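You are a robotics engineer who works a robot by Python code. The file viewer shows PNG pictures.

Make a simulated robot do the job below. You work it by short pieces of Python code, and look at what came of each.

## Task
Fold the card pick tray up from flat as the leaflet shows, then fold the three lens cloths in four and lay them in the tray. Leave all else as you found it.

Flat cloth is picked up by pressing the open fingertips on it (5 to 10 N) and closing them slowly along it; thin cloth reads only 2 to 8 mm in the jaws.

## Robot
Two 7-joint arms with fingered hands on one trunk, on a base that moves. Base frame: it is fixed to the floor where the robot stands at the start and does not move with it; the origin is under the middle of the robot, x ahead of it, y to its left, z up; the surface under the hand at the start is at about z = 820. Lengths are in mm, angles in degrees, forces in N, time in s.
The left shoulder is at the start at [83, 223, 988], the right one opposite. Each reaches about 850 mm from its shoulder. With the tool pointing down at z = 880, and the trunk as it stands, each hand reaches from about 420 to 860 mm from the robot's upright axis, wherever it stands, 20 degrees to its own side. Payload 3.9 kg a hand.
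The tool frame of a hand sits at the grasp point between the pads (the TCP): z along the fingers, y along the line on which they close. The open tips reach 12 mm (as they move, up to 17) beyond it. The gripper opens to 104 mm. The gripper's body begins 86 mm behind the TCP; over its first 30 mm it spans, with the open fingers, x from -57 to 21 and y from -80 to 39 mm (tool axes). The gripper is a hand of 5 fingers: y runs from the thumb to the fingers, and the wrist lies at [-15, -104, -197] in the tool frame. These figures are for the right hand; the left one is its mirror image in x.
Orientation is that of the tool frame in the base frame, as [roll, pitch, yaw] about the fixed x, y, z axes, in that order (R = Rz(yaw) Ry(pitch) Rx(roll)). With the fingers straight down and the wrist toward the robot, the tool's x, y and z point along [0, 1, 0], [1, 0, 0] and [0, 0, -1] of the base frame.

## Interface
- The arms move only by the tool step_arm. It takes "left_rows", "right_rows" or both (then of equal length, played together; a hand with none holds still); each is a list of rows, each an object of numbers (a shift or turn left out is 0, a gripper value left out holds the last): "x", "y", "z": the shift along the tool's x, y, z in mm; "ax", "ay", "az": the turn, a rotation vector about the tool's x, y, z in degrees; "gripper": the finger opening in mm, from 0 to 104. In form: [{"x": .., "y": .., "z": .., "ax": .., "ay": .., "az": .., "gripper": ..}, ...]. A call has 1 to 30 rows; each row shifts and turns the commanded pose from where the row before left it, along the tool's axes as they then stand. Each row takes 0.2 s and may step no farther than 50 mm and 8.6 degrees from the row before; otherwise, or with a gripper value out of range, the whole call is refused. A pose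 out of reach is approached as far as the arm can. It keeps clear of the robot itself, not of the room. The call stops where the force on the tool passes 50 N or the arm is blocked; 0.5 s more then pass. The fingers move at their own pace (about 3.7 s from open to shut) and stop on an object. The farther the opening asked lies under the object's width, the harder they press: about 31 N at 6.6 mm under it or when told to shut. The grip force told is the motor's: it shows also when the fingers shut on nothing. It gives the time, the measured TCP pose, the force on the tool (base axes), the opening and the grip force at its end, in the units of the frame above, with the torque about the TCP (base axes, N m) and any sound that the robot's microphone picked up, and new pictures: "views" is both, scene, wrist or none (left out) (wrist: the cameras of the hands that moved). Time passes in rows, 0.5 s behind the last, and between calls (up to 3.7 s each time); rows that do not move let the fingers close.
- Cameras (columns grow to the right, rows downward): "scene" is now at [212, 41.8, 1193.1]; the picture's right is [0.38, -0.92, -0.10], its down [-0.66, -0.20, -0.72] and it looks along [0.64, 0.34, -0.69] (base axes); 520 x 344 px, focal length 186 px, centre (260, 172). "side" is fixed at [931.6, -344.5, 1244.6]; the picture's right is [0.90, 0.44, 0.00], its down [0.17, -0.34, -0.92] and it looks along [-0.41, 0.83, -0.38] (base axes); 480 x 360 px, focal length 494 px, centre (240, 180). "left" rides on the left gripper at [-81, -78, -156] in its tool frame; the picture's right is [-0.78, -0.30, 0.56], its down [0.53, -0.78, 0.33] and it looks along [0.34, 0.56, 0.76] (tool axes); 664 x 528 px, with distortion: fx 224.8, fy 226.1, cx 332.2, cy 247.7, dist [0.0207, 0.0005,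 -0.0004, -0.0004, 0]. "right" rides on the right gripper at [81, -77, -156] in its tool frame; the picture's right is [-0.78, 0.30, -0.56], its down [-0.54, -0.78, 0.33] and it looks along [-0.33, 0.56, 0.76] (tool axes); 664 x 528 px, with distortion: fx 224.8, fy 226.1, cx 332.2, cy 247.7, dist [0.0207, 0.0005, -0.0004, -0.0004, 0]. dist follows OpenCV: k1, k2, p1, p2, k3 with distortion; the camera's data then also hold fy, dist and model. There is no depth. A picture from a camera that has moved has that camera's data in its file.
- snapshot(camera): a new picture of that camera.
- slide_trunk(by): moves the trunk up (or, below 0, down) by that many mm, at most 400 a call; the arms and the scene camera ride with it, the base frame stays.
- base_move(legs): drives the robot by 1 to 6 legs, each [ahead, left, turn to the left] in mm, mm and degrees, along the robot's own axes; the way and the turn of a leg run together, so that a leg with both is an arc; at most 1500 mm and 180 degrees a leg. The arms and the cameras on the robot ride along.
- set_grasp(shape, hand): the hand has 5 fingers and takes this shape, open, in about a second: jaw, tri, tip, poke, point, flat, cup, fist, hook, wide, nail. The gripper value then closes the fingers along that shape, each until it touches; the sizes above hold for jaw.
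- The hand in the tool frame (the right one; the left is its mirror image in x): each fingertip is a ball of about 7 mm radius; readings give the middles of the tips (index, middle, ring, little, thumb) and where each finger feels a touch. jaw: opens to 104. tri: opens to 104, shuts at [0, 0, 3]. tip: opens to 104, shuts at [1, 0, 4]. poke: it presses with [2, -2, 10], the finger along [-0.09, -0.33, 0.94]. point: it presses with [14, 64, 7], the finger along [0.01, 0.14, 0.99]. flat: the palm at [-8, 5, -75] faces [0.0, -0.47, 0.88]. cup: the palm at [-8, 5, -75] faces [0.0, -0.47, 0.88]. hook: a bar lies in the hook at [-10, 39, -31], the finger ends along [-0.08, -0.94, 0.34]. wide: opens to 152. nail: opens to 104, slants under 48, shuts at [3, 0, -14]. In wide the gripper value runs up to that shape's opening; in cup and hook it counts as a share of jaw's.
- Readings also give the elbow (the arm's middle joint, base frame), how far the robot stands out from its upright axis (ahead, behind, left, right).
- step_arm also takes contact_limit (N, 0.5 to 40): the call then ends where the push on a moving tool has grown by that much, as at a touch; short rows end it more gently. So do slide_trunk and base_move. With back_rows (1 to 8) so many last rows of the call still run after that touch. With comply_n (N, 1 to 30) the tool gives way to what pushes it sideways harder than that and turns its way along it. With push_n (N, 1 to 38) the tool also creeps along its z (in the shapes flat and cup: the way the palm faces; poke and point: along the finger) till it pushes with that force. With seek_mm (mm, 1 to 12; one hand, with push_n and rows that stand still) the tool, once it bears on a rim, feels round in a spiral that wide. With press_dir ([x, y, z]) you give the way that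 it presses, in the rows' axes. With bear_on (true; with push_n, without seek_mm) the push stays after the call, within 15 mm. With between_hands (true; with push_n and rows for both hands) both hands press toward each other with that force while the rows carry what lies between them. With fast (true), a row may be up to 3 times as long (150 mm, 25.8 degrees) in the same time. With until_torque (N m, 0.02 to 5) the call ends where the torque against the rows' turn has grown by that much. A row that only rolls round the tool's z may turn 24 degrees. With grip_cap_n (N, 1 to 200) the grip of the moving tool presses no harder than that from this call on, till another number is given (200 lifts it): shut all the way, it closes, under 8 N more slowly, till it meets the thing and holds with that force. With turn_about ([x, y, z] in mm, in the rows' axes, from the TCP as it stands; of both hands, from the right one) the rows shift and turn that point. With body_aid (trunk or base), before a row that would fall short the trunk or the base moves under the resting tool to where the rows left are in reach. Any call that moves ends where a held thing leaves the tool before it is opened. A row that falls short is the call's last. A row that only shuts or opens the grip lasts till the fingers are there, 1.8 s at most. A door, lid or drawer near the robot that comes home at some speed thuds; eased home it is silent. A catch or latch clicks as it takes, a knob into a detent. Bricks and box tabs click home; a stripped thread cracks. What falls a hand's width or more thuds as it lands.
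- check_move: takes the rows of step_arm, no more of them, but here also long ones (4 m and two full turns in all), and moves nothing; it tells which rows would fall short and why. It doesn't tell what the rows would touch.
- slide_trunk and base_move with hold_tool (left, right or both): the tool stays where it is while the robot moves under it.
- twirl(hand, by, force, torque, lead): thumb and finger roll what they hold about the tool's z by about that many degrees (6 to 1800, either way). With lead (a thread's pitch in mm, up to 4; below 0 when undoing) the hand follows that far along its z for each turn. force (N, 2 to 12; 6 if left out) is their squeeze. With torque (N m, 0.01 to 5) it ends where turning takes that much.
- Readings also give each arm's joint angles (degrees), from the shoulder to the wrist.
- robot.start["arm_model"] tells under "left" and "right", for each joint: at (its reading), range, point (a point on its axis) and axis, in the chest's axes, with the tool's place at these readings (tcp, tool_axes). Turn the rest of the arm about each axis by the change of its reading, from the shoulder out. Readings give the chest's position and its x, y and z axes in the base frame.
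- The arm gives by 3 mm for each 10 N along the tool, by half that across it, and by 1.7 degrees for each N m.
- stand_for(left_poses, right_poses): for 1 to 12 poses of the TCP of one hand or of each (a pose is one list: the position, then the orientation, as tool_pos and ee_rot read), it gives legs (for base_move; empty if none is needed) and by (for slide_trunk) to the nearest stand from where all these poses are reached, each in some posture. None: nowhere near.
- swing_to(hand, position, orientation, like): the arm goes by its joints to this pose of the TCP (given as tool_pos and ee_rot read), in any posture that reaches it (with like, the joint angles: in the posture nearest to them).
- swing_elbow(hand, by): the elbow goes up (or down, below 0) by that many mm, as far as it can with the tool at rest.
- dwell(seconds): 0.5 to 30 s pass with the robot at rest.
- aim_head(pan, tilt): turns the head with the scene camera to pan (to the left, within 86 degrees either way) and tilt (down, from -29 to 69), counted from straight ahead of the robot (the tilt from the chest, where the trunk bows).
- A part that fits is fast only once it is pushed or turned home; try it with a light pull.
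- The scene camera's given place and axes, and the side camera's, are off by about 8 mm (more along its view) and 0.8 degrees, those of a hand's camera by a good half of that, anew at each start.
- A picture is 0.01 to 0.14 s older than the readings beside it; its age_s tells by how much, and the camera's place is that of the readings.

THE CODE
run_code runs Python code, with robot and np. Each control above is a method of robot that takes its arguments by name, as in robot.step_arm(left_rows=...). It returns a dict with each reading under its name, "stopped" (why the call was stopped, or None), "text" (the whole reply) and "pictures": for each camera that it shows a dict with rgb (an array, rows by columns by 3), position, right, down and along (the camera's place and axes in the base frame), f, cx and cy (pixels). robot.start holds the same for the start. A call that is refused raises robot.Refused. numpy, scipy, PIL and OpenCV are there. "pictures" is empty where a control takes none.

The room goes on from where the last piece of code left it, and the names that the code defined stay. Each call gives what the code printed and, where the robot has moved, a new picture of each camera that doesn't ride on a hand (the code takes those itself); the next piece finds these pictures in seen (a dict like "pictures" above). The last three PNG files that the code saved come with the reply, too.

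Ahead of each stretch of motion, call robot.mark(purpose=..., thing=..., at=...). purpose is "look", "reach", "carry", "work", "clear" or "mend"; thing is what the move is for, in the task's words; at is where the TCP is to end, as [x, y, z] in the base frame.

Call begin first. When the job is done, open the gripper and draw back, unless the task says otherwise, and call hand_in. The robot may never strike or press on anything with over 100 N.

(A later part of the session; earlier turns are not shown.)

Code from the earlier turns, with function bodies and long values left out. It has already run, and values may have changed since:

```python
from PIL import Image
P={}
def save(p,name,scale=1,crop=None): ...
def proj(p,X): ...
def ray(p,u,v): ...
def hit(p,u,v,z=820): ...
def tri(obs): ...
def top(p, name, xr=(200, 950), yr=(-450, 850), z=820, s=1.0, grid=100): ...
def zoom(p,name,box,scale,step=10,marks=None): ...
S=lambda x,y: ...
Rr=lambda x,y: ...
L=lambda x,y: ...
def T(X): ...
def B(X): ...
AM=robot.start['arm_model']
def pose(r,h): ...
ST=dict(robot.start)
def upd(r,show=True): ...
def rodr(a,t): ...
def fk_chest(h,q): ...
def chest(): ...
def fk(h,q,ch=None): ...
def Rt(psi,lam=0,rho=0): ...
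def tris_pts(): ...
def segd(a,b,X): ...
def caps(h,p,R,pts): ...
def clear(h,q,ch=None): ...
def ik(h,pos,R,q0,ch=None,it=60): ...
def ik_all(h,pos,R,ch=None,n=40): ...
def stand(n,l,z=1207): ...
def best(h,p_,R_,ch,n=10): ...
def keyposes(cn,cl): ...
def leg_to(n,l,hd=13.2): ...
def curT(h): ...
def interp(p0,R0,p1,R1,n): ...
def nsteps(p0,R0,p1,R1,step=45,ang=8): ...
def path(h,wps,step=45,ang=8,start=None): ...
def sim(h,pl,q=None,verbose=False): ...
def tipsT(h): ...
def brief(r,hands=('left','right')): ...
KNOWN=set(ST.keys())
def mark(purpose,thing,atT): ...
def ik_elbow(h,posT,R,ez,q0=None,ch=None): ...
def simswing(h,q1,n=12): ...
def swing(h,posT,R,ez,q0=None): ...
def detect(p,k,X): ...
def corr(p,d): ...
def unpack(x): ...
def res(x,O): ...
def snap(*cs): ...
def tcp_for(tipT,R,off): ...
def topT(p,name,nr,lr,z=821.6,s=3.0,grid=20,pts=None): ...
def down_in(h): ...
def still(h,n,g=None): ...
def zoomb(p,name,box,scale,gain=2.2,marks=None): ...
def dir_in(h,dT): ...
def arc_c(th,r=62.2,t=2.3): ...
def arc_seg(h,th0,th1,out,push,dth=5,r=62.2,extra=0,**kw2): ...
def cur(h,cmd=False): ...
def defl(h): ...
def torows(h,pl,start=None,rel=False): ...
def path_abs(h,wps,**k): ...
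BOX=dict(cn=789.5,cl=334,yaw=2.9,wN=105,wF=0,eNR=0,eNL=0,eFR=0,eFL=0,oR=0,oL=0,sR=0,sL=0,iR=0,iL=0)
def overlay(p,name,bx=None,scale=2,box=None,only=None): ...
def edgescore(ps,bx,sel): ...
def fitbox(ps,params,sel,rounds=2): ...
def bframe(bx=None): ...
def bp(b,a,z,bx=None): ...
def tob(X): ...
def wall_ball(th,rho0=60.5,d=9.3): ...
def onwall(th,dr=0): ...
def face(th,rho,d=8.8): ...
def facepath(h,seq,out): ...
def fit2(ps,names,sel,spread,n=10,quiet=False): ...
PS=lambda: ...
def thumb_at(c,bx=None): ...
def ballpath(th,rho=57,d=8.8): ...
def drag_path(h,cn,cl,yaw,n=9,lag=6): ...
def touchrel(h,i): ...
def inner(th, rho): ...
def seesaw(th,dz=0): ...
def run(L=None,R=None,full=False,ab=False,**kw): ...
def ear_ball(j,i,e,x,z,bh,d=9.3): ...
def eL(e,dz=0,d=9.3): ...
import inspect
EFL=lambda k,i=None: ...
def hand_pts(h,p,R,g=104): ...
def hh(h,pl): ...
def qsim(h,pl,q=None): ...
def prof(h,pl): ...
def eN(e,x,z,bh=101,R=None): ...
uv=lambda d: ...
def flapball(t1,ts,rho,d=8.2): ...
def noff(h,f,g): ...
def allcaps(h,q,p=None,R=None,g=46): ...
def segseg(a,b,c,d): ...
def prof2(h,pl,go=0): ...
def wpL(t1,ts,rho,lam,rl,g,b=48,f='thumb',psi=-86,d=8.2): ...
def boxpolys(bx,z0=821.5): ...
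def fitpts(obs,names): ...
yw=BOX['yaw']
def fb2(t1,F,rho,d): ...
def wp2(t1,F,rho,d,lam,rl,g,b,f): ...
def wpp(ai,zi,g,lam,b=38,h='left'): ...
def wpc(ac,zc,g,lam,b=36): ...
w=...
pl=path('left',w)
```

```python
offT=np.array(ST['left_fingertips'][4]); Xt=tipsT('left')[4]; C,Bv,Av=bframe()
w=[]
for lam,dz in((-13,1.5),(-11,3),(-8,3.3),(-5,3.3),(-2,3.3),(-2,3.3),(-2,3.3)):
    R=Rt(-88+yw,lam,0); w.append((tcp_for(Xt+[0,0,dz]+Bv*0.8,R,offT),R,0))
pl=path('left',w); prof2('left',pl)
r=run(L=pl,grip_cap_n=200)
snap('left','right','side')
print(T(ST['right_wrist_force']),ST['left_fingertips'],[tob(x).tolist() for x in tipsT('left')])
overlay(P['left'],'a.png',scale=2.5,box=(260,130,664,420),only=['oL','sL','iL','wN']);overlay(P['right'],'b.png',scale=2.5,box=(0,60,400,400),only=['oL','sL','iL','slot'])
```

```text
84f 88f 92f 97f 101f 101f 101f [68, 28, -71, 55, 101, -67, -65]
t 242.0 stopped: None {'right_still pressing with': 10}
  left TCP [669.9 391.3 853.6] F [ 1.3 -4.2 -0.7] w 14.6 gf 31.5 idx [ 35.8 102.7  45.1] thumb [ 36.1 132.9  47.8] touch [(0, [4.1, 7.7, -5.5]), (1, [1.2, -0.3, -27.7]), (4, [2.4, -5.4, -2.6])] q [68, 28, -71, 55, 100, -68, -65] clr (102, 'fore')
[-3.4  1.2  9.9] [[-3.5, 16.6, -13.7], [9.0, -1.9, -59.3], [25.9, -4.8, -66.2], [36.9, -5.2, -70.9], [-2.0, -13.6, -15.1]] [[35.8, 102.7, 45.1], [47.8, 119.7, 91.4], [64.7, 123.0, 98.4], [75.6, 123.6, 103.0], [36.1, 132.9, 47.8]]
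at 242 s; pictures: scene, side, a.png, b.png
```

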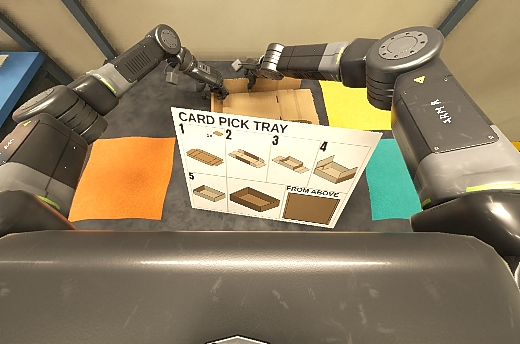

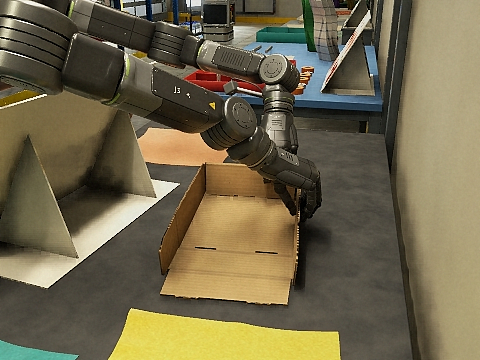

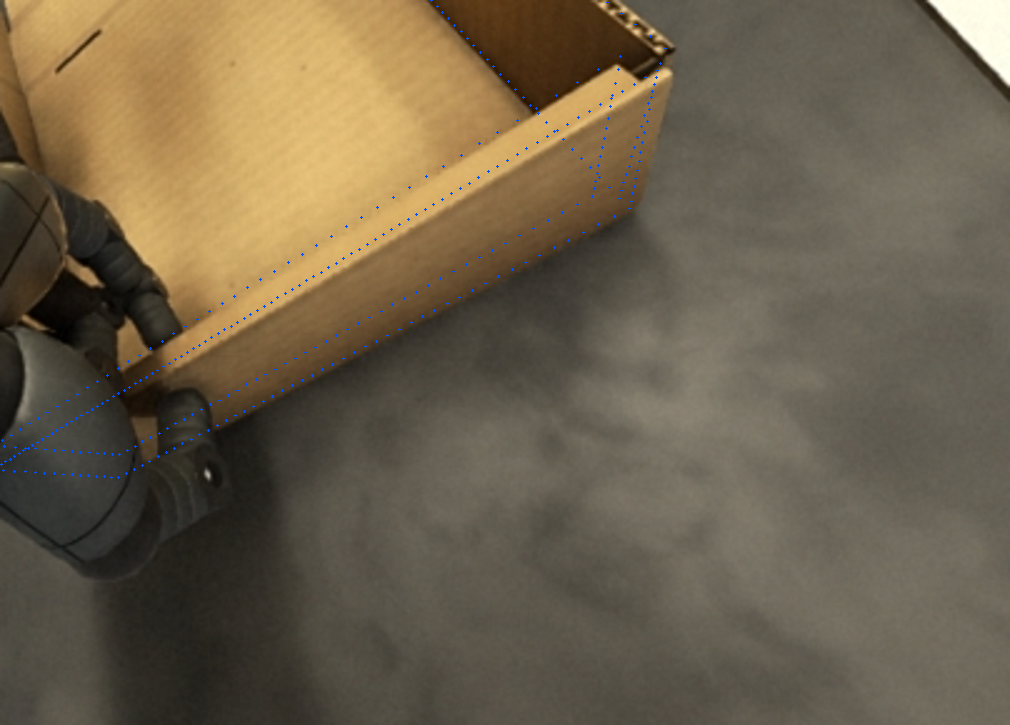

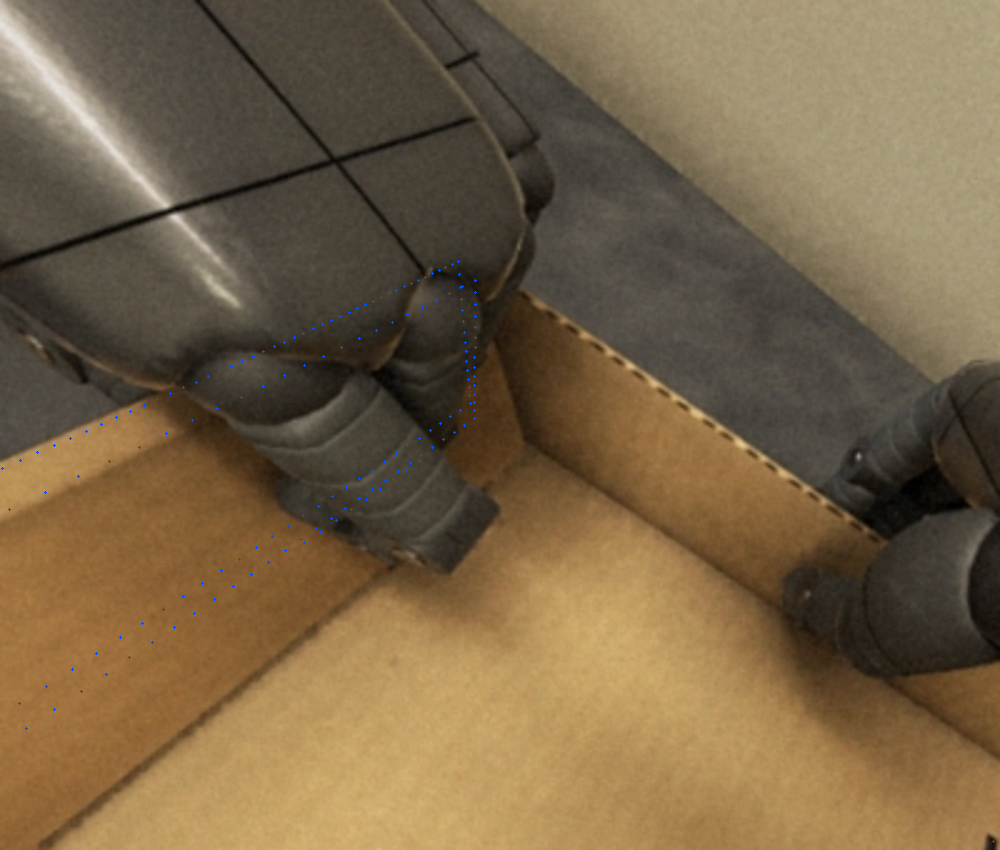

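```python
p0=curT('right'); R0=cur('right')[1]
for bb,psi,lam,rho in((-50,90,0,-12),(-50,90,0,0),(-55,90,10,0),(-55,100,10,0),(-55,100,0,0),(-55,100,20,-8),(-60,100,10,8),(-45,100,10,-10),(-55,100,-10,0)):
    Rp=Rt(psi+yw,lam,rho); Rm=Rt(70+yw,0,0)
    ws=[(p0+[0,0,52],R0,50),(bp(30,-40,90),Rm,50),(bp(bb,30,92),Rp,50),(bp(bb,108,88),Rp,50),(bp(bb,110,16),Rp,50,2)]
    print(bb,psi,lam,rho,end=' '); prof2('right',path('right',ws),go=15)
```

```text
-50 90 0 -12 43u 56u 59u 59u 55u 50u 46u 42u 40u 38u 44u[41 idx-palm] 49u[38 fing-palm] 51c[43 fing-palm] 41u[26 fing-palm] 35c[4 palm-cam] 18u[17 fing-palm] -2u[22 palm-palm] [78, 4, -103, 68, 98, -35, -43]
-50 90 0 0 43u 56u 59u 59u 55u 50u 46u 42u 40u 38u 37u[40 idx-palm] 36u[32 fing-palm] 33u[30 fing-palm] 25u[13 fing-palm] 22u[3 fing-wrist] 4u[5 palm-palm] -16u[5 palm-palm] [76, -1, -97, 54, 112, -49, -54]
-55 90 10 0 43u 56u 59u 59u 55u 50u 46u 42u 40u 38u 35u[43 idx-palm] 30u[40 fing-palm] 23u[42 fing-palm] 10u[23 fing-palm] 1u[10 fing-palm] -18u[9 fing-palm] -38u[11 palm-palm] [71, 5, -92, 57, 116, -46, -62]
-55 100 10 0 43u 56u 59u 59u 55u 50u 46u 42u 40u 38u 32u[44 idx-palm] 26u[42 fing-palm] 18u[37 fing-palm] 9u[42 fing-palm] -1u[24 fing-palm] -4u[12 fing-wrist] -22u[11 palm-palm] -40u[8 palm-palm] [70, 0, -89, 47, 121, -57, -77]
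-55 100 0 0 43u 56u 59u 59u 55u 50u 46u 42u 40u 38u 35u[42 idx-palm] 32u[37 fing-palm] 28u[30 fing-palm] 24u[36 fing-palm] 19u[21 fing-palm] 17u[2 palm-cam] -2u[12 palm-palm] -21u[9 palm-palm] [75, -3, -95, 47, 115, -57, -67]
-55 100 20 -8 43u 56u 59u 59u 55u 50u 46u 42u 40u 38u 34u 30u 25u 19u 13u -8u[38 fing-palm] -25u[22 fing-wrist] -45u[19 fing-palm] -50u[19 palm-palm] [64, 7, -83, 56, 122, -48, -85]
-60 100 10 8 43u 56u 59u 59u 55u 50u 46u 42u 40u 38u 31u 24u[44 fing-palm] 17u[36 fing-palm] 9u[32 fing-palm] 1u[36 fing-palm] -4u[20 fing-palm] -5u[11 fing-wrist] -22u[5 palm-palm] -40u[1 palm-palm] [70, -7, -88, 32, 125, -68, -80]
-45 100 10 -10 43u 56u 59u 59u 55u 50u 46u 42u 40u 38u 36u[45 idx-palm] 33u[43 idx-palm] 30u[42 fing-palm] 25u[41 fing-palm] 20u 6u[28 fing-palm] -3u[12 fing-wrist] -22u[13 palm-palm] -41u[13 palm-palm] [70, 5, -90, 58, 115, -46, -75]
-55 100 -10 0 43u 56u 59u 59u 55u 50u 46u 42u 40u 38u 38u[40 idx-palm] 38u[32 fing-palm] 38u[24 fing-palm] 39u[31 fing-palm] 37u[19 fing-palm] 33u[-6 palm-cam] 15u[12 palm-palm] -6u[10 palm-palm] [78, -8, -100, 45, 110, -60, -60]
at 242 s; pictures: none, as the robot has not moved
```

```python
print(np.array(AM['right']['range']).tolist(), T(ST['right_elbow']))
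co=allcaps('left',ST['left_joint angles'],*cur('left'),g=15)
for bb,psi,lam,rho in((-50,90,0,-12),(-50,80,-8,-12),(-50,90,-10,-12),(-50,75,0,-15)):
  for ez in(1170,1200,1230):
    Rp=Rt(psi+yw,lam,rho); t=bp(bb,115,15)
    q,e=ik_elbow('right',t,Rp,ez,None); ch=allcaps('right',q,B(t),Rp,20)
    dd=min((round(segseg(x[0],x[1],y[0],y[1])-x[2]-y[2]),k+'-'+k2) for k,x in ch.items() for k2,y in co.items())
    print(bb,psi,lam,rho,ez,np.round(q).astype(int).tolist(),np.round(e,1),clear('right',q),T(fk('right',q)[2][3]),dd)
```

```text
[[-66.0, 170.0], [-23.0, 147.0], [-147.0, 147.0], [2.0, 144.0], [-164.0, 164.0], [-115.0, 115.0], [-172.0, 172.0]] [ 439.8   -3.5 1165. ]
-50 90 0 -12 1170 [87, 0, -118, 67, 117, -26, -49] 0.0 (32, 'upper') [ 440.2   32.3 1170. ] (22, 'palm-palm')
-50 90 0 -12 1200 [92, -4, -129, 67, 139, -20, -61] 0.0 (54, 'cam') [ 440.4   52.2 1200. ] (22, 'palm-palm')
-50 90 0 -12 1230 [96, -8, -138, 67, 163, -17, -77] 0.0 (54, 'cam') [ 437.3   71.5 1220.5] (22, 'palm-palm')
-50 80 -8 -12 1170 [86, -3, -115, 67, 92, -34, -18] 0.0 (31, 'cam') [ 438.6   51.1 1170. ] (21, 'palm-palm')
-50 80 -8 -12 1200 [92, -7, -125, 67, 105, -27, -20] 0.0 (31, 'cam') [ 438.1   68.6 1200. ] (21, 'palm-palm')
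-50 80 -8 -12 1230 [98, -12, -137, 67, 125, -19, -29] 0.0 (31, 'cam') [ 431.6   94.9 1230. ] (21, 'palm-palm')
-50 90 -10 -12 1170 [86, -5, -115, 63, 104, -37, -38] 0.0 (32, 'upper') [ 437.6   59.2 1170. ] (23, 'palm-palm')
-50 90 -10 -12 1200 [92, -8, -127, 63, 120, -30, -43] 0.0 (46, 'cam') [ 436.5   77.  1200. ] (23, 'palm-palm')
-50 90 -10 -12 1230 [98, -14, -140, 63, 145, -24, -56] 0.0 (46, 'cam') [ 428.9  104.9 1230. ] (23, 'palm-palm')
-50 75 0 -15 1170 [86, 1, -117, 75, 72, -25, 5] 0.0 (15, 'cam') [ 440.5   26.2 1170. ] (22, 'fing-palm')
-50 75 0 -15 1200 [92, -3, -126, 75, 76, -18, 10] 0.0 (15, 'cam') [ 441.2   44.9 1200. ] (22, 'fing-palm')
-50 75 0 -15 1230 [98, -8, -137, 75, 79, -10, 17] 0.0 (15, 'cam') [ 436.7   71.6 1230. ] (22, 'fing-palm')
at 242 s; pictures: none, as the robot has not moved
```

```python
p0=curT('right'); R0=cur('right')[1]
RQ=Rt(90+yw,0,-12); RQh=Rt(90+yw,12,-12); Rm=Rt(55+yw,0,5)
r=run(R=path('right',[(p0+[0,0,2],R0,14,2),(p0+[0,0,3],R0,26,2)]))
mark('reach','card pick tray: foot of the left end wall',bp(-50,112,15))
p0=curT('right')
ws=[(p0+[0,0,52],R0,46,2),(bp(45,-25,92),Rm,46),(bp(-45,15,92),Rt(90+yw,4,-10),46)]
pl=path('right',ws); prof2('right',pl,go=15)
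r=run(R=pl); print(T(ST['right_elbow']),tob(tipsT('left')[0]),T(ST['left_wrist_force']))
```

```text
t 243.7 stopped: None {}
  right TCP [745.1 268.5 850.7] F [ 0.4 -0.1  0.2] w 25.5 gf 0.0 idx [120.4   0.4  28.7] thumb [ 81.  -12.5  23.5] touch [] q [86, 6, -118, 56, 65, -24, 65] clr (28, 'upper')
42u 56u 59u 57u 52u 47u 42u 39u 42u[38 idx-palm] 44u[36 idx-palm] 45u[42 idx-palm] 46u 47u [83, 22, -96, 81, 107, -43, -50]
t 246.9 stopped: None {}
  right TCP [596.9 278.8 914.4] F [ 0.4 -0.2  0.2] w 44.7 gf 0.0 idx [-50.1  45.9  90.1] thumb [-44.2 -15.8  87.6] touch [] q [83, 22, -96, 81, 106, -43, -50] clr (47, 'upper')
[ 421.9  -88.7 1159. ] [ 37.2 108.   48.2] [ 0.2 -0.1  2.7]
at 247 s; pictures: scene, side
```

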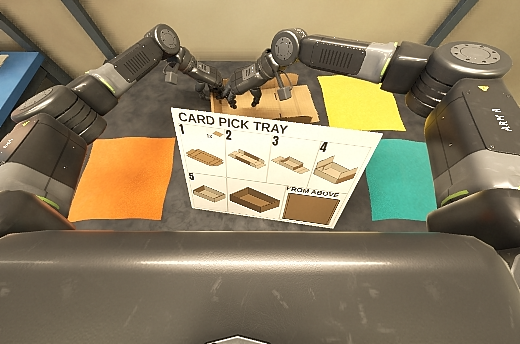

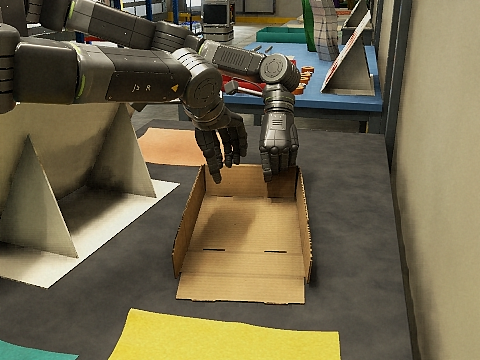

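```python
print(KNOWN); print(r['text'][:1500]); print(ST['left_width'],ST['left_touch'],ST['left_fingertips'])
snap('left','right','side')
BOX.update(yaw=12,cn=662,wN=90,wF=90,oL=90,sL=90,iL=90,eFL=90,eNL=90)
fit2([P['left'],P['right'],P['side']],['cn','cl','yaw'],{'iR':[0,1,2],'slotR1':[0],'slotR-1':[0],'oR':[0,2],'wN':[1],'wF':[1]},[14,10,6],n=40)
overlay(P['right'],'a.png',scale=1.5); overlay(P['side'],'b.png',scale=4,box=(150,130,340,320))
Image.fromarray(P['right']['rgb']).crop((230,40,560,300)).resize((990,780),Image.BICUBIC).save('c.png')
```

```text
{'left_elbow', 'left_tool_pos', 'left_moment', 'stands out', 'right_moment', 'robot x, y, heading', 'stopped', 'left_joint angles', 'right_width', 'right_fingertips', 'left_shape', 'head pan, tilt', 'right_elbow', 'text', 'chest position', 'arm_model', 'right_joint angles', 'left_ee_rot', 'chest axes', 'right_shape', 'left_finger_force', 'left_width', 'time', 'left_wrist_force', 'pictures', 'left_fingertips', 'right_wrist_force', 'right_ee_rot', 'right_tool_pos', 'trunk travel left (down, up)', 'right_finger_force'}
time: 246.9
left_tool_pos: [563.1, 535.9, 854.0]
left_ee_rot: [-177.3, 0.3, 21.3]
left_wrist_force: [0.2, -0.1, 2.7]
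left_moment: [0.0, 0.04, -0.13]
left_width: 14.6
left_finger_force: 31.1
left_shape: nail
left_fingertips: [[-2.8, 13.0, -16.3], [9.0, -1.9, -59.3], [25.9, -4.8, -66.2], [36.9, -5.2, -70.9], [-3.7, -14.5, -14.8]]
left_touch: [[0.2, 6.9, -10.6], -, -, -, [-3.0, -9.4, -13.1]]
left_joint angles: [67.6, 28.0, -70.6, 55.4, 99.5, -67.5, -64.6]
left_elbow: [244.0, 672.0, 1094.0]
right_tool_pos: [517.5, 407.7, 914.4]
right_ee_rot: [176.2, 9.9, -161.7]
right_wrist_force: [0.4, -0.1, 0.2]
right_moment: [0.01, 0.03, 0.05]
right_width: 44.7
right_finger_force: 0.0
right_shape: jaw
right_fingertips: [[5.5, 30.3, 3.9], [-10.5, 29.7, 3.6], [-28.4, 31.0, 0.1], [-41.5, 33.2, -12.4], [-0.6, -31.4, 3.4]]
right_joint angles: [82.8, 21.9, -95.7, 81.2, 106.3, -43.2, -49.9]
right_elbow: [431.0, 10.0, 1159.0]
right joints allow a turn about the tool's z of: [20.0, -130.0]
trunk travel left (down, up): [-321.0, 71.0]
robot x, y, heading: [42.8, 256.4, 13.3]
stands out: [640.0, 350.0, 440.0, 400.0]
chest position: [20.2, 250.2, 1206.5]
chest axes: [[0.9734, 0.228, -0.0215], [-0.2281, 0.9736, -0.0006], [0.0208, 0.0055, 0.9998]]
head pan, tilt: [0.0, 66.0]
14.6 [[0.2, 6.9, -10.6], None, None, None, [-3.0, -9.4, -13.1]] [[-2.8, 13.0, -16.3], [9.0, -1.9, -59.3], [25.9, -4.8, -66.2], [36.9, -5.2, -70.9], [-3.7, -14.5, -14.8]]
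{'cn': 658.88, 'cl': 271.66, 'yaw': 7.75} 8833
at 247 s; pictures: a.png, b.png, c.png
```

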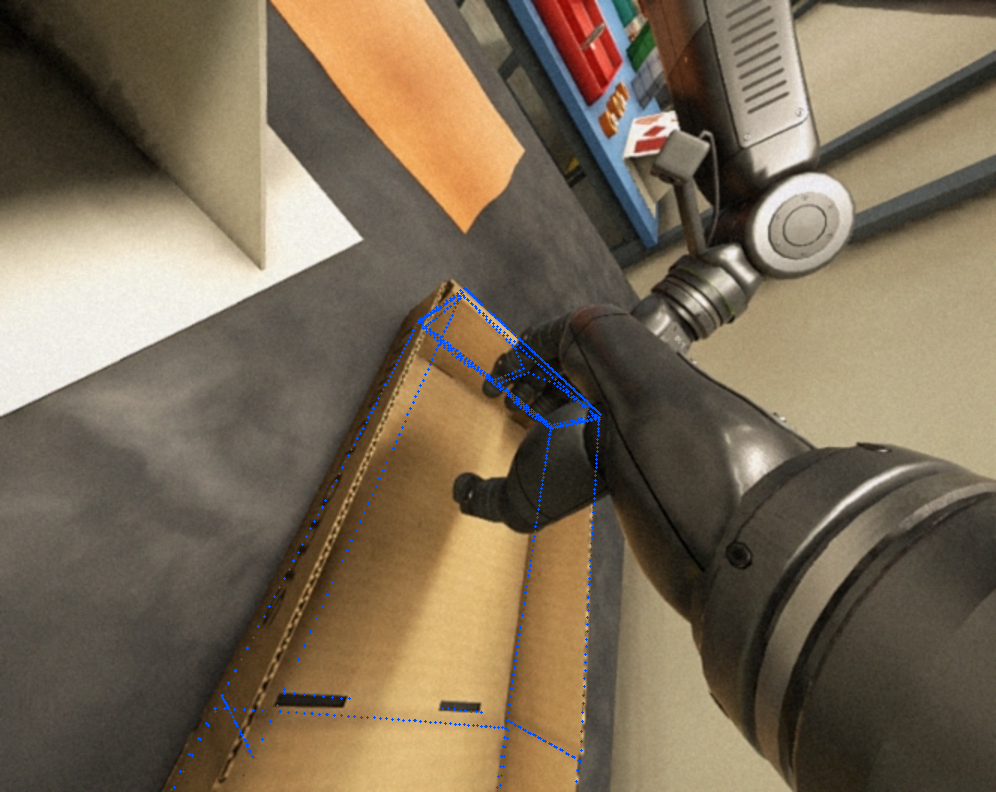

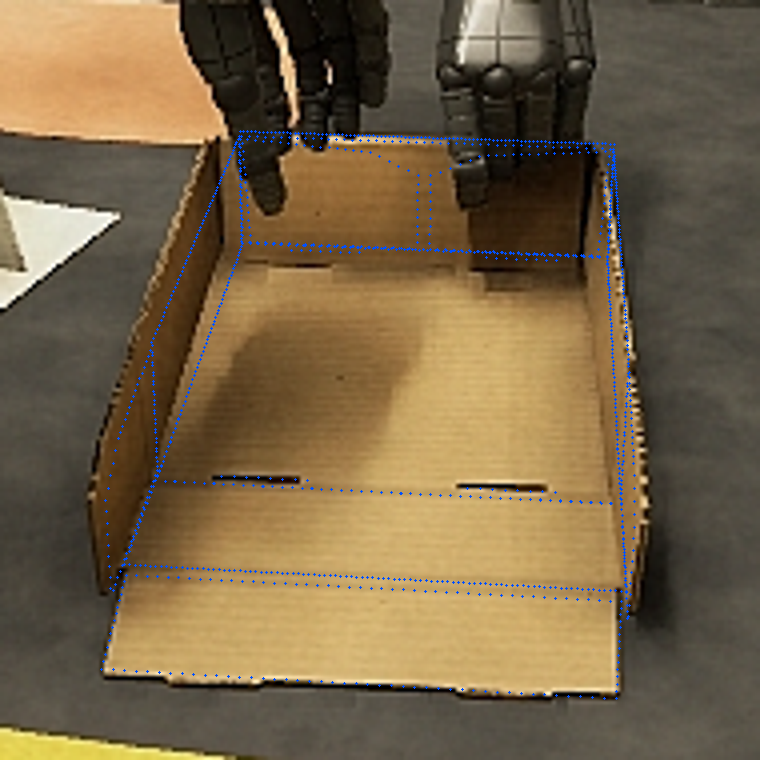

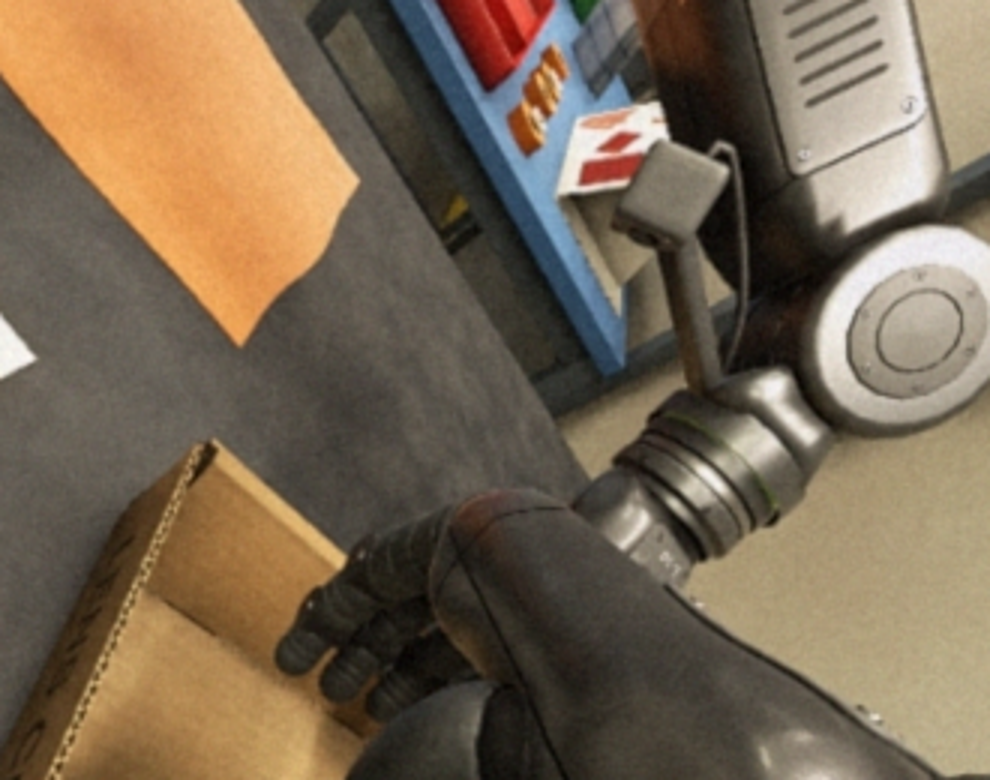

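```python
obs=[('side','iR',2,(175.9,297.6)),('side','iR',1,(303.9,303.4)),('side','slotR-1',1,(202.9,249.4)),('side','slotR-1',0,(224.6,249.9)),('side','slotR1',0,(263.9,251.1)),('side','slotR1',1,(285.9,251.6)),('side','wN',1,(202.1,164.6)),('side','wF',1,(299.1,166.4)),
('right','wN',1,(299.1,187.8)),('right','slotR-1',1,(184.5,466.5)),('right','slotR-1',0,(231.8,467.8)),('right','slotR1',0,(293.2,470.5)),('right','slotR1',1,(320.5,471.2)),('right','wN',2,(175.2,456.5))]
fitpts(obs,['cn','cl','yaw','wN','wF']); yw=BOX['yaw']
print([tob(x).tolist() for x in tipsT('left')], tob(T(hit(P['right'],278,236,823))))
overlay(P['right'],'a.png',scale=1.5); overlay(P['left'],'b.png',scale=1.5)
RQ=Rt(90+yw,0,-12)
q,e=ik_elbow('right',curT('right'),cur('right')[1],1215,ST['right_joint angles']); print(np.round(q),e)
co=allcaps('left',ST['left_joint angles'],*cur('left'),g=15)
ws=[(bp(-50,70,84),Rt(90+yw,8,-12),46),(bp(-50,112,79),Rt(90+yw,10,-12),46),(bp(-50,112,50),Rt(90+yw,4,-12),46),(bp(-50,112,17),RQ,46)]
off=cur('right')[0]-fk('right',ST['right_joint angles'])[0]
for a,b,g in path('right',ws):
    q,e=ik('right',a-off,b,q); ch=allcaps('right',q,a,b,46)
    dd=min((round(segseg(x[0],x[1],y[0],y[1])-x[2]-y[2]),k+'-'+k2) for k,x in ch.items() for k2,y in co.items())
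    print(tob(T(a)),np.round(q).astype(int).tolist(),round(e,1),clear('right',q),T(fk('right',q)[2][3]),dd)
```

```text
{'cn': 652.34, 'cl': 271.52, 'yaw': 9.68, 'wN': 95.82, 'wF': 87.3}
[[0.2, 0.2], [1.1, -0.8], [0.4, -0.5], [0.2, -0.3], [1.1, -0.2], [0.8, -0.0], [5.1, -0.5], [0.0, -0.3], [4.9, 5.7], [-0.0, -2.4], [-2.2, -2.1], [0.0, -1.9], [-0.7, -1.2], [-1.7, 54.5]]
[[35.3, 103.2, 48.2], [47.7, 115.7, 91.8], [64.7, 117.8, 98.7], [75.7, 117.6, 103.4], [35.2, 130.7, 48.0]] [-75.   94.    1.5]
[  94.   19. -114.   81.  127.  -32.  -59.] 2.6275773693012273e-13
[-51.7  43.2  88.5] [92, 16, -112, 79, 128, -31, -62] 0.0 (66, 'cam') [ 435.1  -61.1 1202.9] (38, 'fing-palm')
[-50.  70.  84.] [89, 14, -110, 77, 128, -31, -64] 0.0 (54, 'upper') [ 437.8  -46.  1188.8] (27, 'fing-palm')
[-50. 112.  79.] [88, 9, -109, 73, 128, -29, -63] 0.0 (41, 'upper') [ 441.3  -16.4 1178.6] (18, 'fing-palm')
[-50. 112.  50.] [89, 4, -115, 70, 126, -28, -60] 0.0 (43, 'upper') [ 442.9    8.4 1182.3] (18, 'fing-palm')
[-50. 112.  17.] [87, 0, -118, 66, 124, -28, -58] 0.0 (34, 'upper') [ 441.7   29.1 1171.8] (21, 'palm-palm')
at 247 s; pictures: a.png, b.png
```

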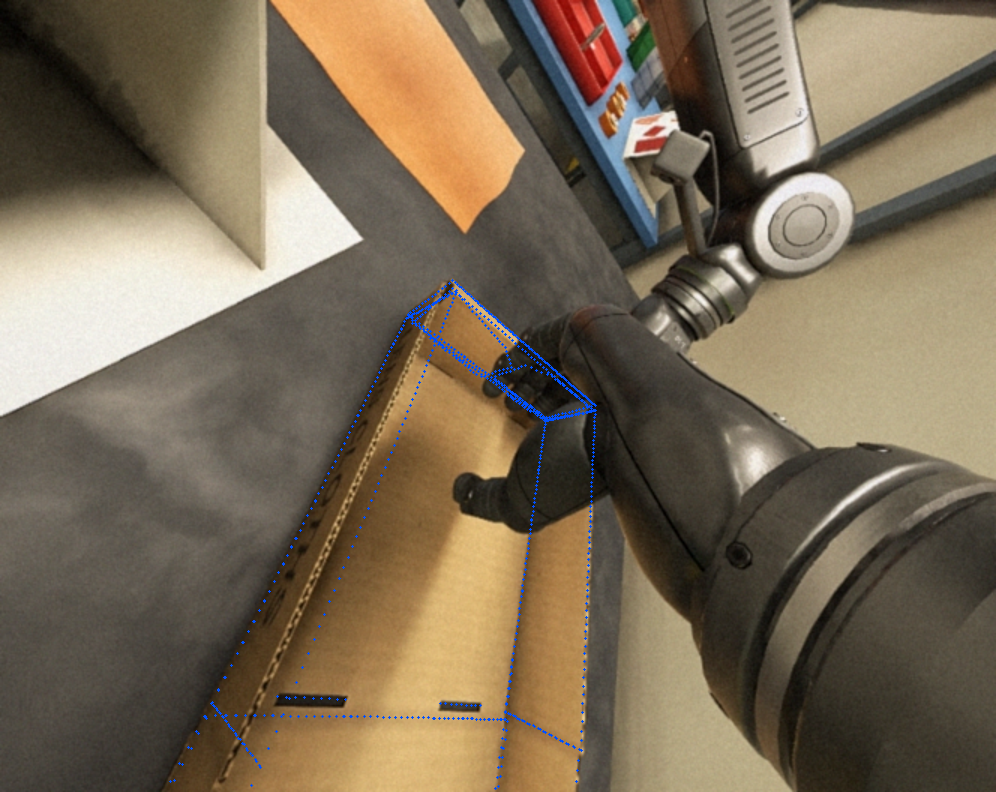

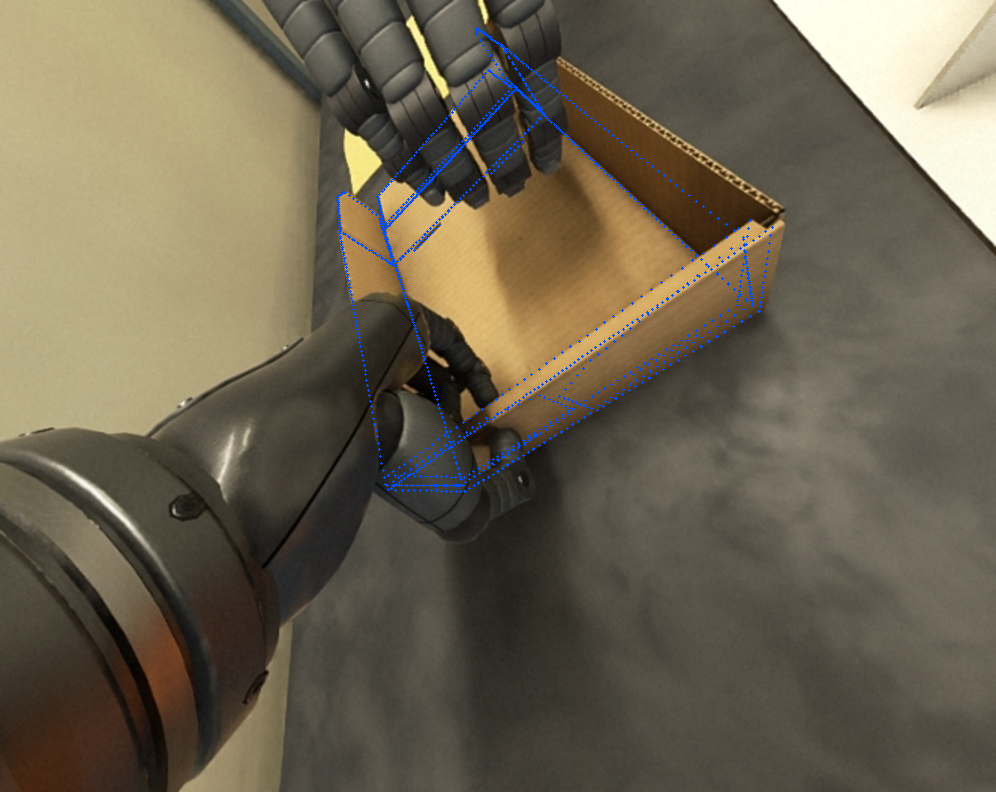

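```python
BOX['wN']=87
r=robot.swing_elbow(hand='right',by=65); upd(r,False); print(T(ST['right_elbow']),ST['right_joint angles'],r['stopped'])
ws=[(bp(-50,70,84),Rt(93+yw,8,-12),48),(bp(-50,111,79),Rt(94+yw,10,-12),48),(bp(-50,111,55),Rt(94+yw,5,-12),48)]
pl=path('right',ws); prof2('right',pl,go=15)
r=run(R=pl); print(T(ST['right_elbow']))
snap('left','right'); overlay(P['right'],'a.png',scale=1.5,only=['oL','floor']); overlay(P['left'],'b.png',scale=1.5,only=['oL','floor'])
```

```text
[ 429.9  -72.1 1220. ] [95.0, 18.7, -115.0, 81.1, 128.3, -31.6, -59.7] None
67u[38 fing-palm] 50u[28 fing-palm] 34u[19 palm-cam] 36u[20 fing-palm] [87, 5, -111, 68, 129, -33, -67]
t 249.2 stopped: None {}
  right TCP [584.5 372.5 876.5] F [ 0.1 -0.5  0.6] w 47.3 gf 0.1 idx [-57.2 142.1  52.6] thumb [-47.2  79.9  49.2] touch [] q [87, 5, -112, 68, 129, -33, -68] clr (37, 'upper')
[ 440.9    5.5 1175. ]
at 249 s; pictures: scene, side, a.png, b.png
```

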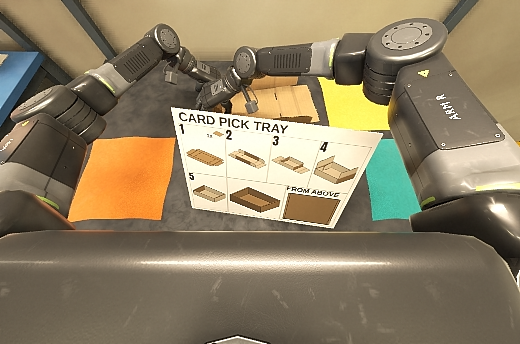

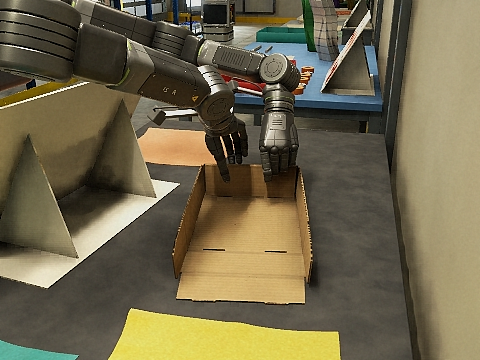

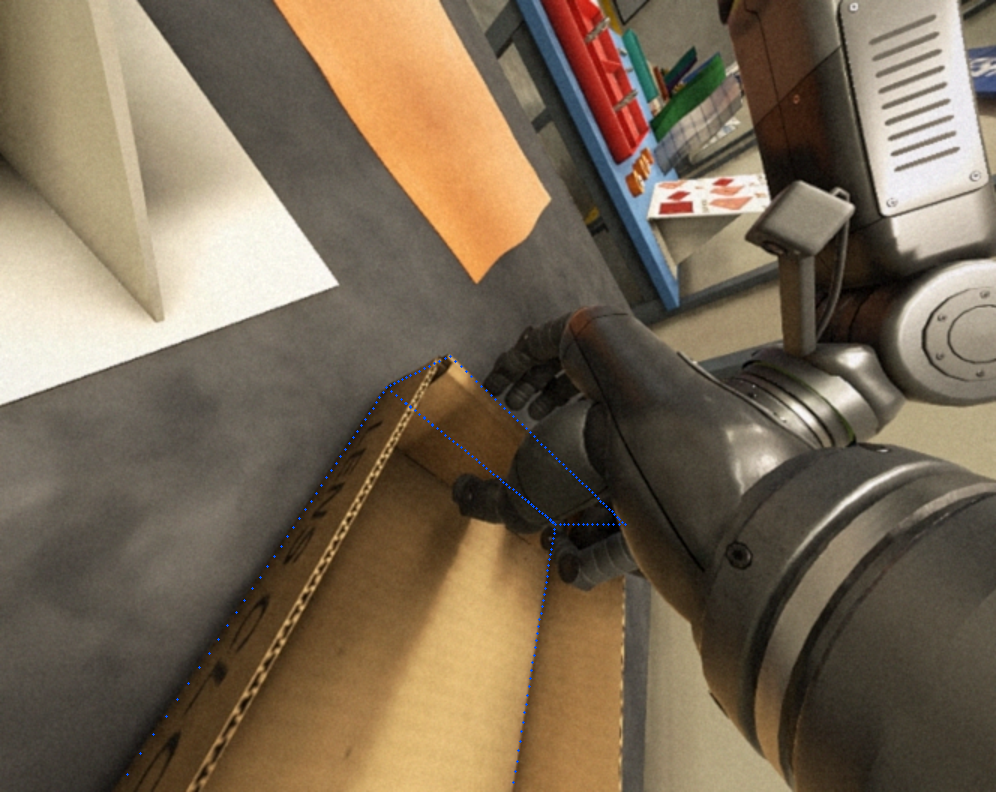

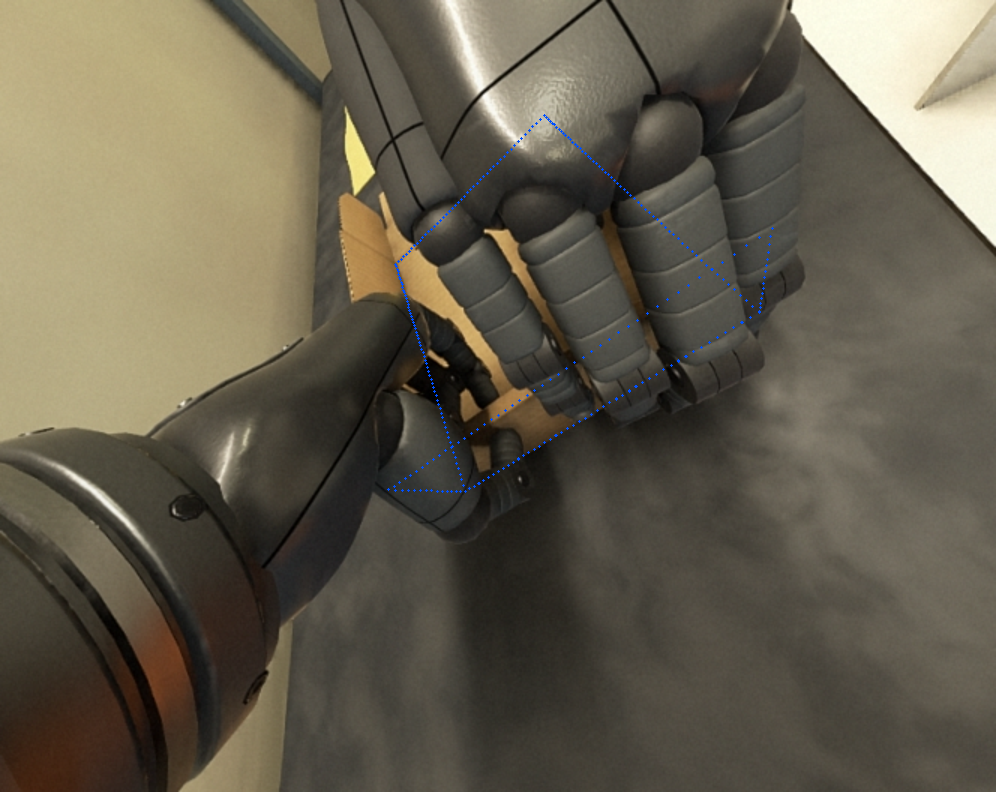

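```python
RQ=Rt(94+yw,-2,-12)
ws=[(bp(-50,111,36),Rt(94+yw,1,-12),42),(bp(-50,111,19),RQ,36,2),(bp(-50,111.5,19),RQ,30),(bp(-50,113,19),RQ,25),(bp(-50,115,19),RQ,20),(bp(-50,117,19),RQ,15),(bp(-50,119,19),RQ,10),(bp(-50,120,19),RQ,5),(None,None,0,3)]
pl=path('right',ws); prof2('right',pl,go=15)
mark('work','card pick tray: left inner wall against the ears',ws[-2][0])
r=run(R=pl,grip_cap_n=200); print(T(ST['right_elbow']),ST['left_width'],T(ST['left_wrist_force']),[tob(x).tolist() for x in tipsT('left')[[0,4]]])
snap('left','right','side'); overlay(P['right'],'a.png',scale=3,box=(200,200,500,460),only=['oL','floor','slot']);Image.fromarray(P['side']['rgb']).crop((185,140,315,220)).resize((1040,640),Image.BICUBIC).save('b.png')
```

```text
38u[21 palm-palm] 37u[21 palm-palm] 35u[22 palm-palm] 35u[22 palm-palm] 35u[22 palm-palm] 35u[22 palm-palm] 35u[22 palm-palm] 34u[22 palm-palm] 34u[22 palm-palm] 34u[22 palm-palm] 34u[22 palm-palm] 34u[22 palm-palm] [87, -2, -118, 63, 126, -32, -63]
t 252.8 stopped: None {}
  right TCP [583.6 380.7 840.5] F [ 1.8 -2.3  0.3] w 11.7 gf 30.9 idx [-57.7 130.7  13.4] thumb [-50.8 113.2  18.8] touch [(0, [1.2, -4.6, 0.2]), (1, [0.8, -4.4, 0.3]), (2, [0.5, -5.8, -0.1]), (4, [0.0, 3.8, 0.1])] q [86, -1, -117, 63, 124, -32, -62] clr (32, 'upper')
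[ 439.9   40.6 1170. ] 6.0 [-1.8  1.9  6.3] [[34.3, 109.8, 49.5], [34.5, 129.5, 48.0]]
at 253 s; pictures: scene, side, a.png, b.png
```

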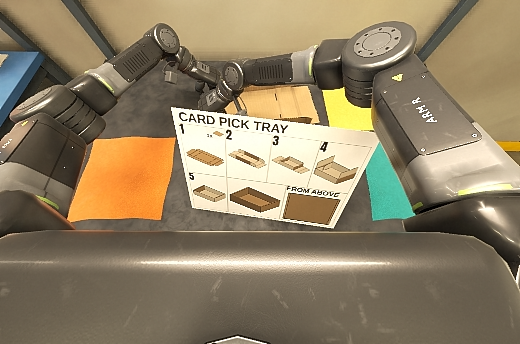

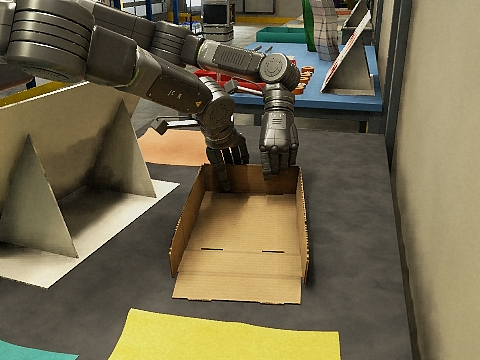

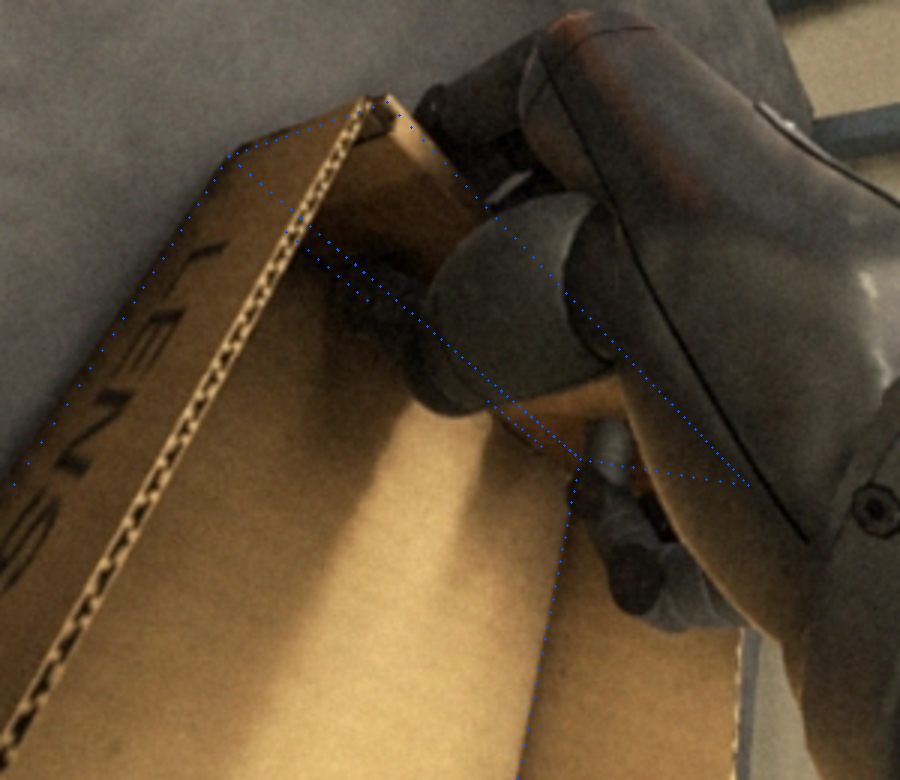

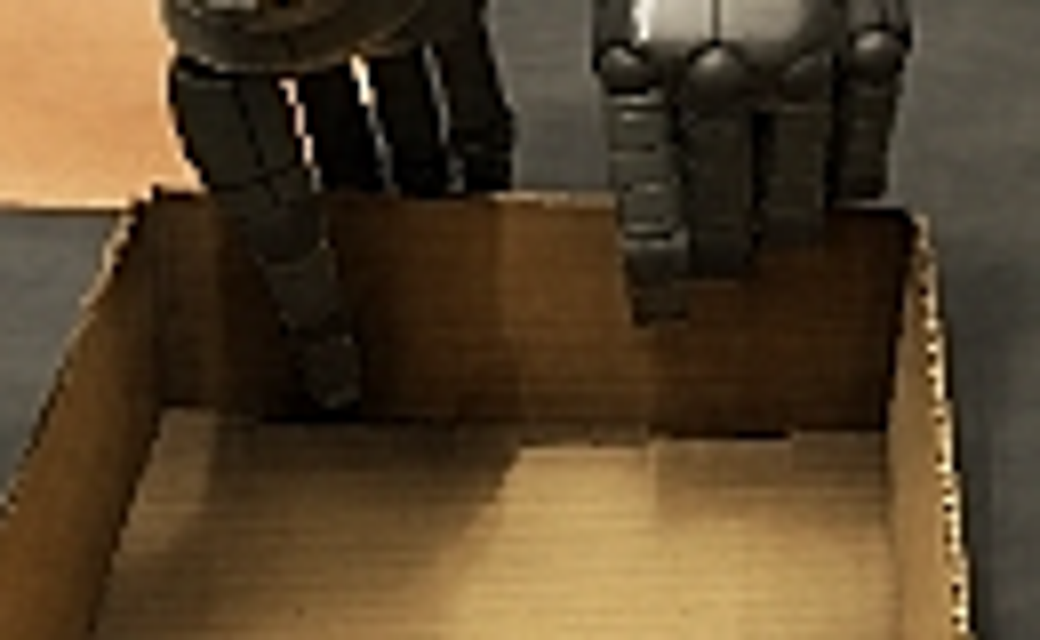

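```python
print([l for l in r['text'].split('\n') if 'sound' in l or 'click' in l or 'hear' in l], ST['left_touch'])
mark('work','card pick tray: left tabs into the slots',curT('left')-[0,0,4])
r=run(L=still('left',7),push_n=24,press_dir=down_in('left'),grip_cap_n=12)
print([l for l in r['text'].split('\n') if 'sound' in l or 'click' in l or 'hear' in l],T(ST['right_wrist_force']),[tob(x).tolist() for x in tipsT('left')])
snap('left','right','side'); overlay(P['right'],'a.png',scale=3,box=(200,200,500,460),only=['slot']);Image.fromarray(P['side']['rgb']).crop((185,140,315,220)).resize((1040,640),Image.BICUBIC).save('b.png')
```

```text
[] [[-0.3, 2.0, -11.0], [9.2, -1.0, -33.2], None, None, [-3.0, -6.9, -13.5]]
t 254.4 stopped: None {'heard': 'click, click'}
  left TCP [671.2 393.5 852.7] F [-6.8  2.4 24.4] w 8.1 gf 11.7 idx [ 35.1 108.9  47.2] thumb [ 35.6 129.8  46.7] touch [(0, [2.9, 7.1, -4.3]), (1, [0.3, 1.8, -26.0]), (4, [1.2, -6.0, -2.2])] q [67, 28, -70, 55, 99, -67, -66] clr (102, 'fore')
['heard: click, click'] [ 3.9 -0.4  0.2] [[35.1, 108.9, 47.2], [47.2, 115.5, 92.1], [64.4, 118.1, 97.8], [75.5, 118.0, 102.6], [35.6, 129.8, 46.7]]
at 254 s; pictures: scene, side, a.png, b.png
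```

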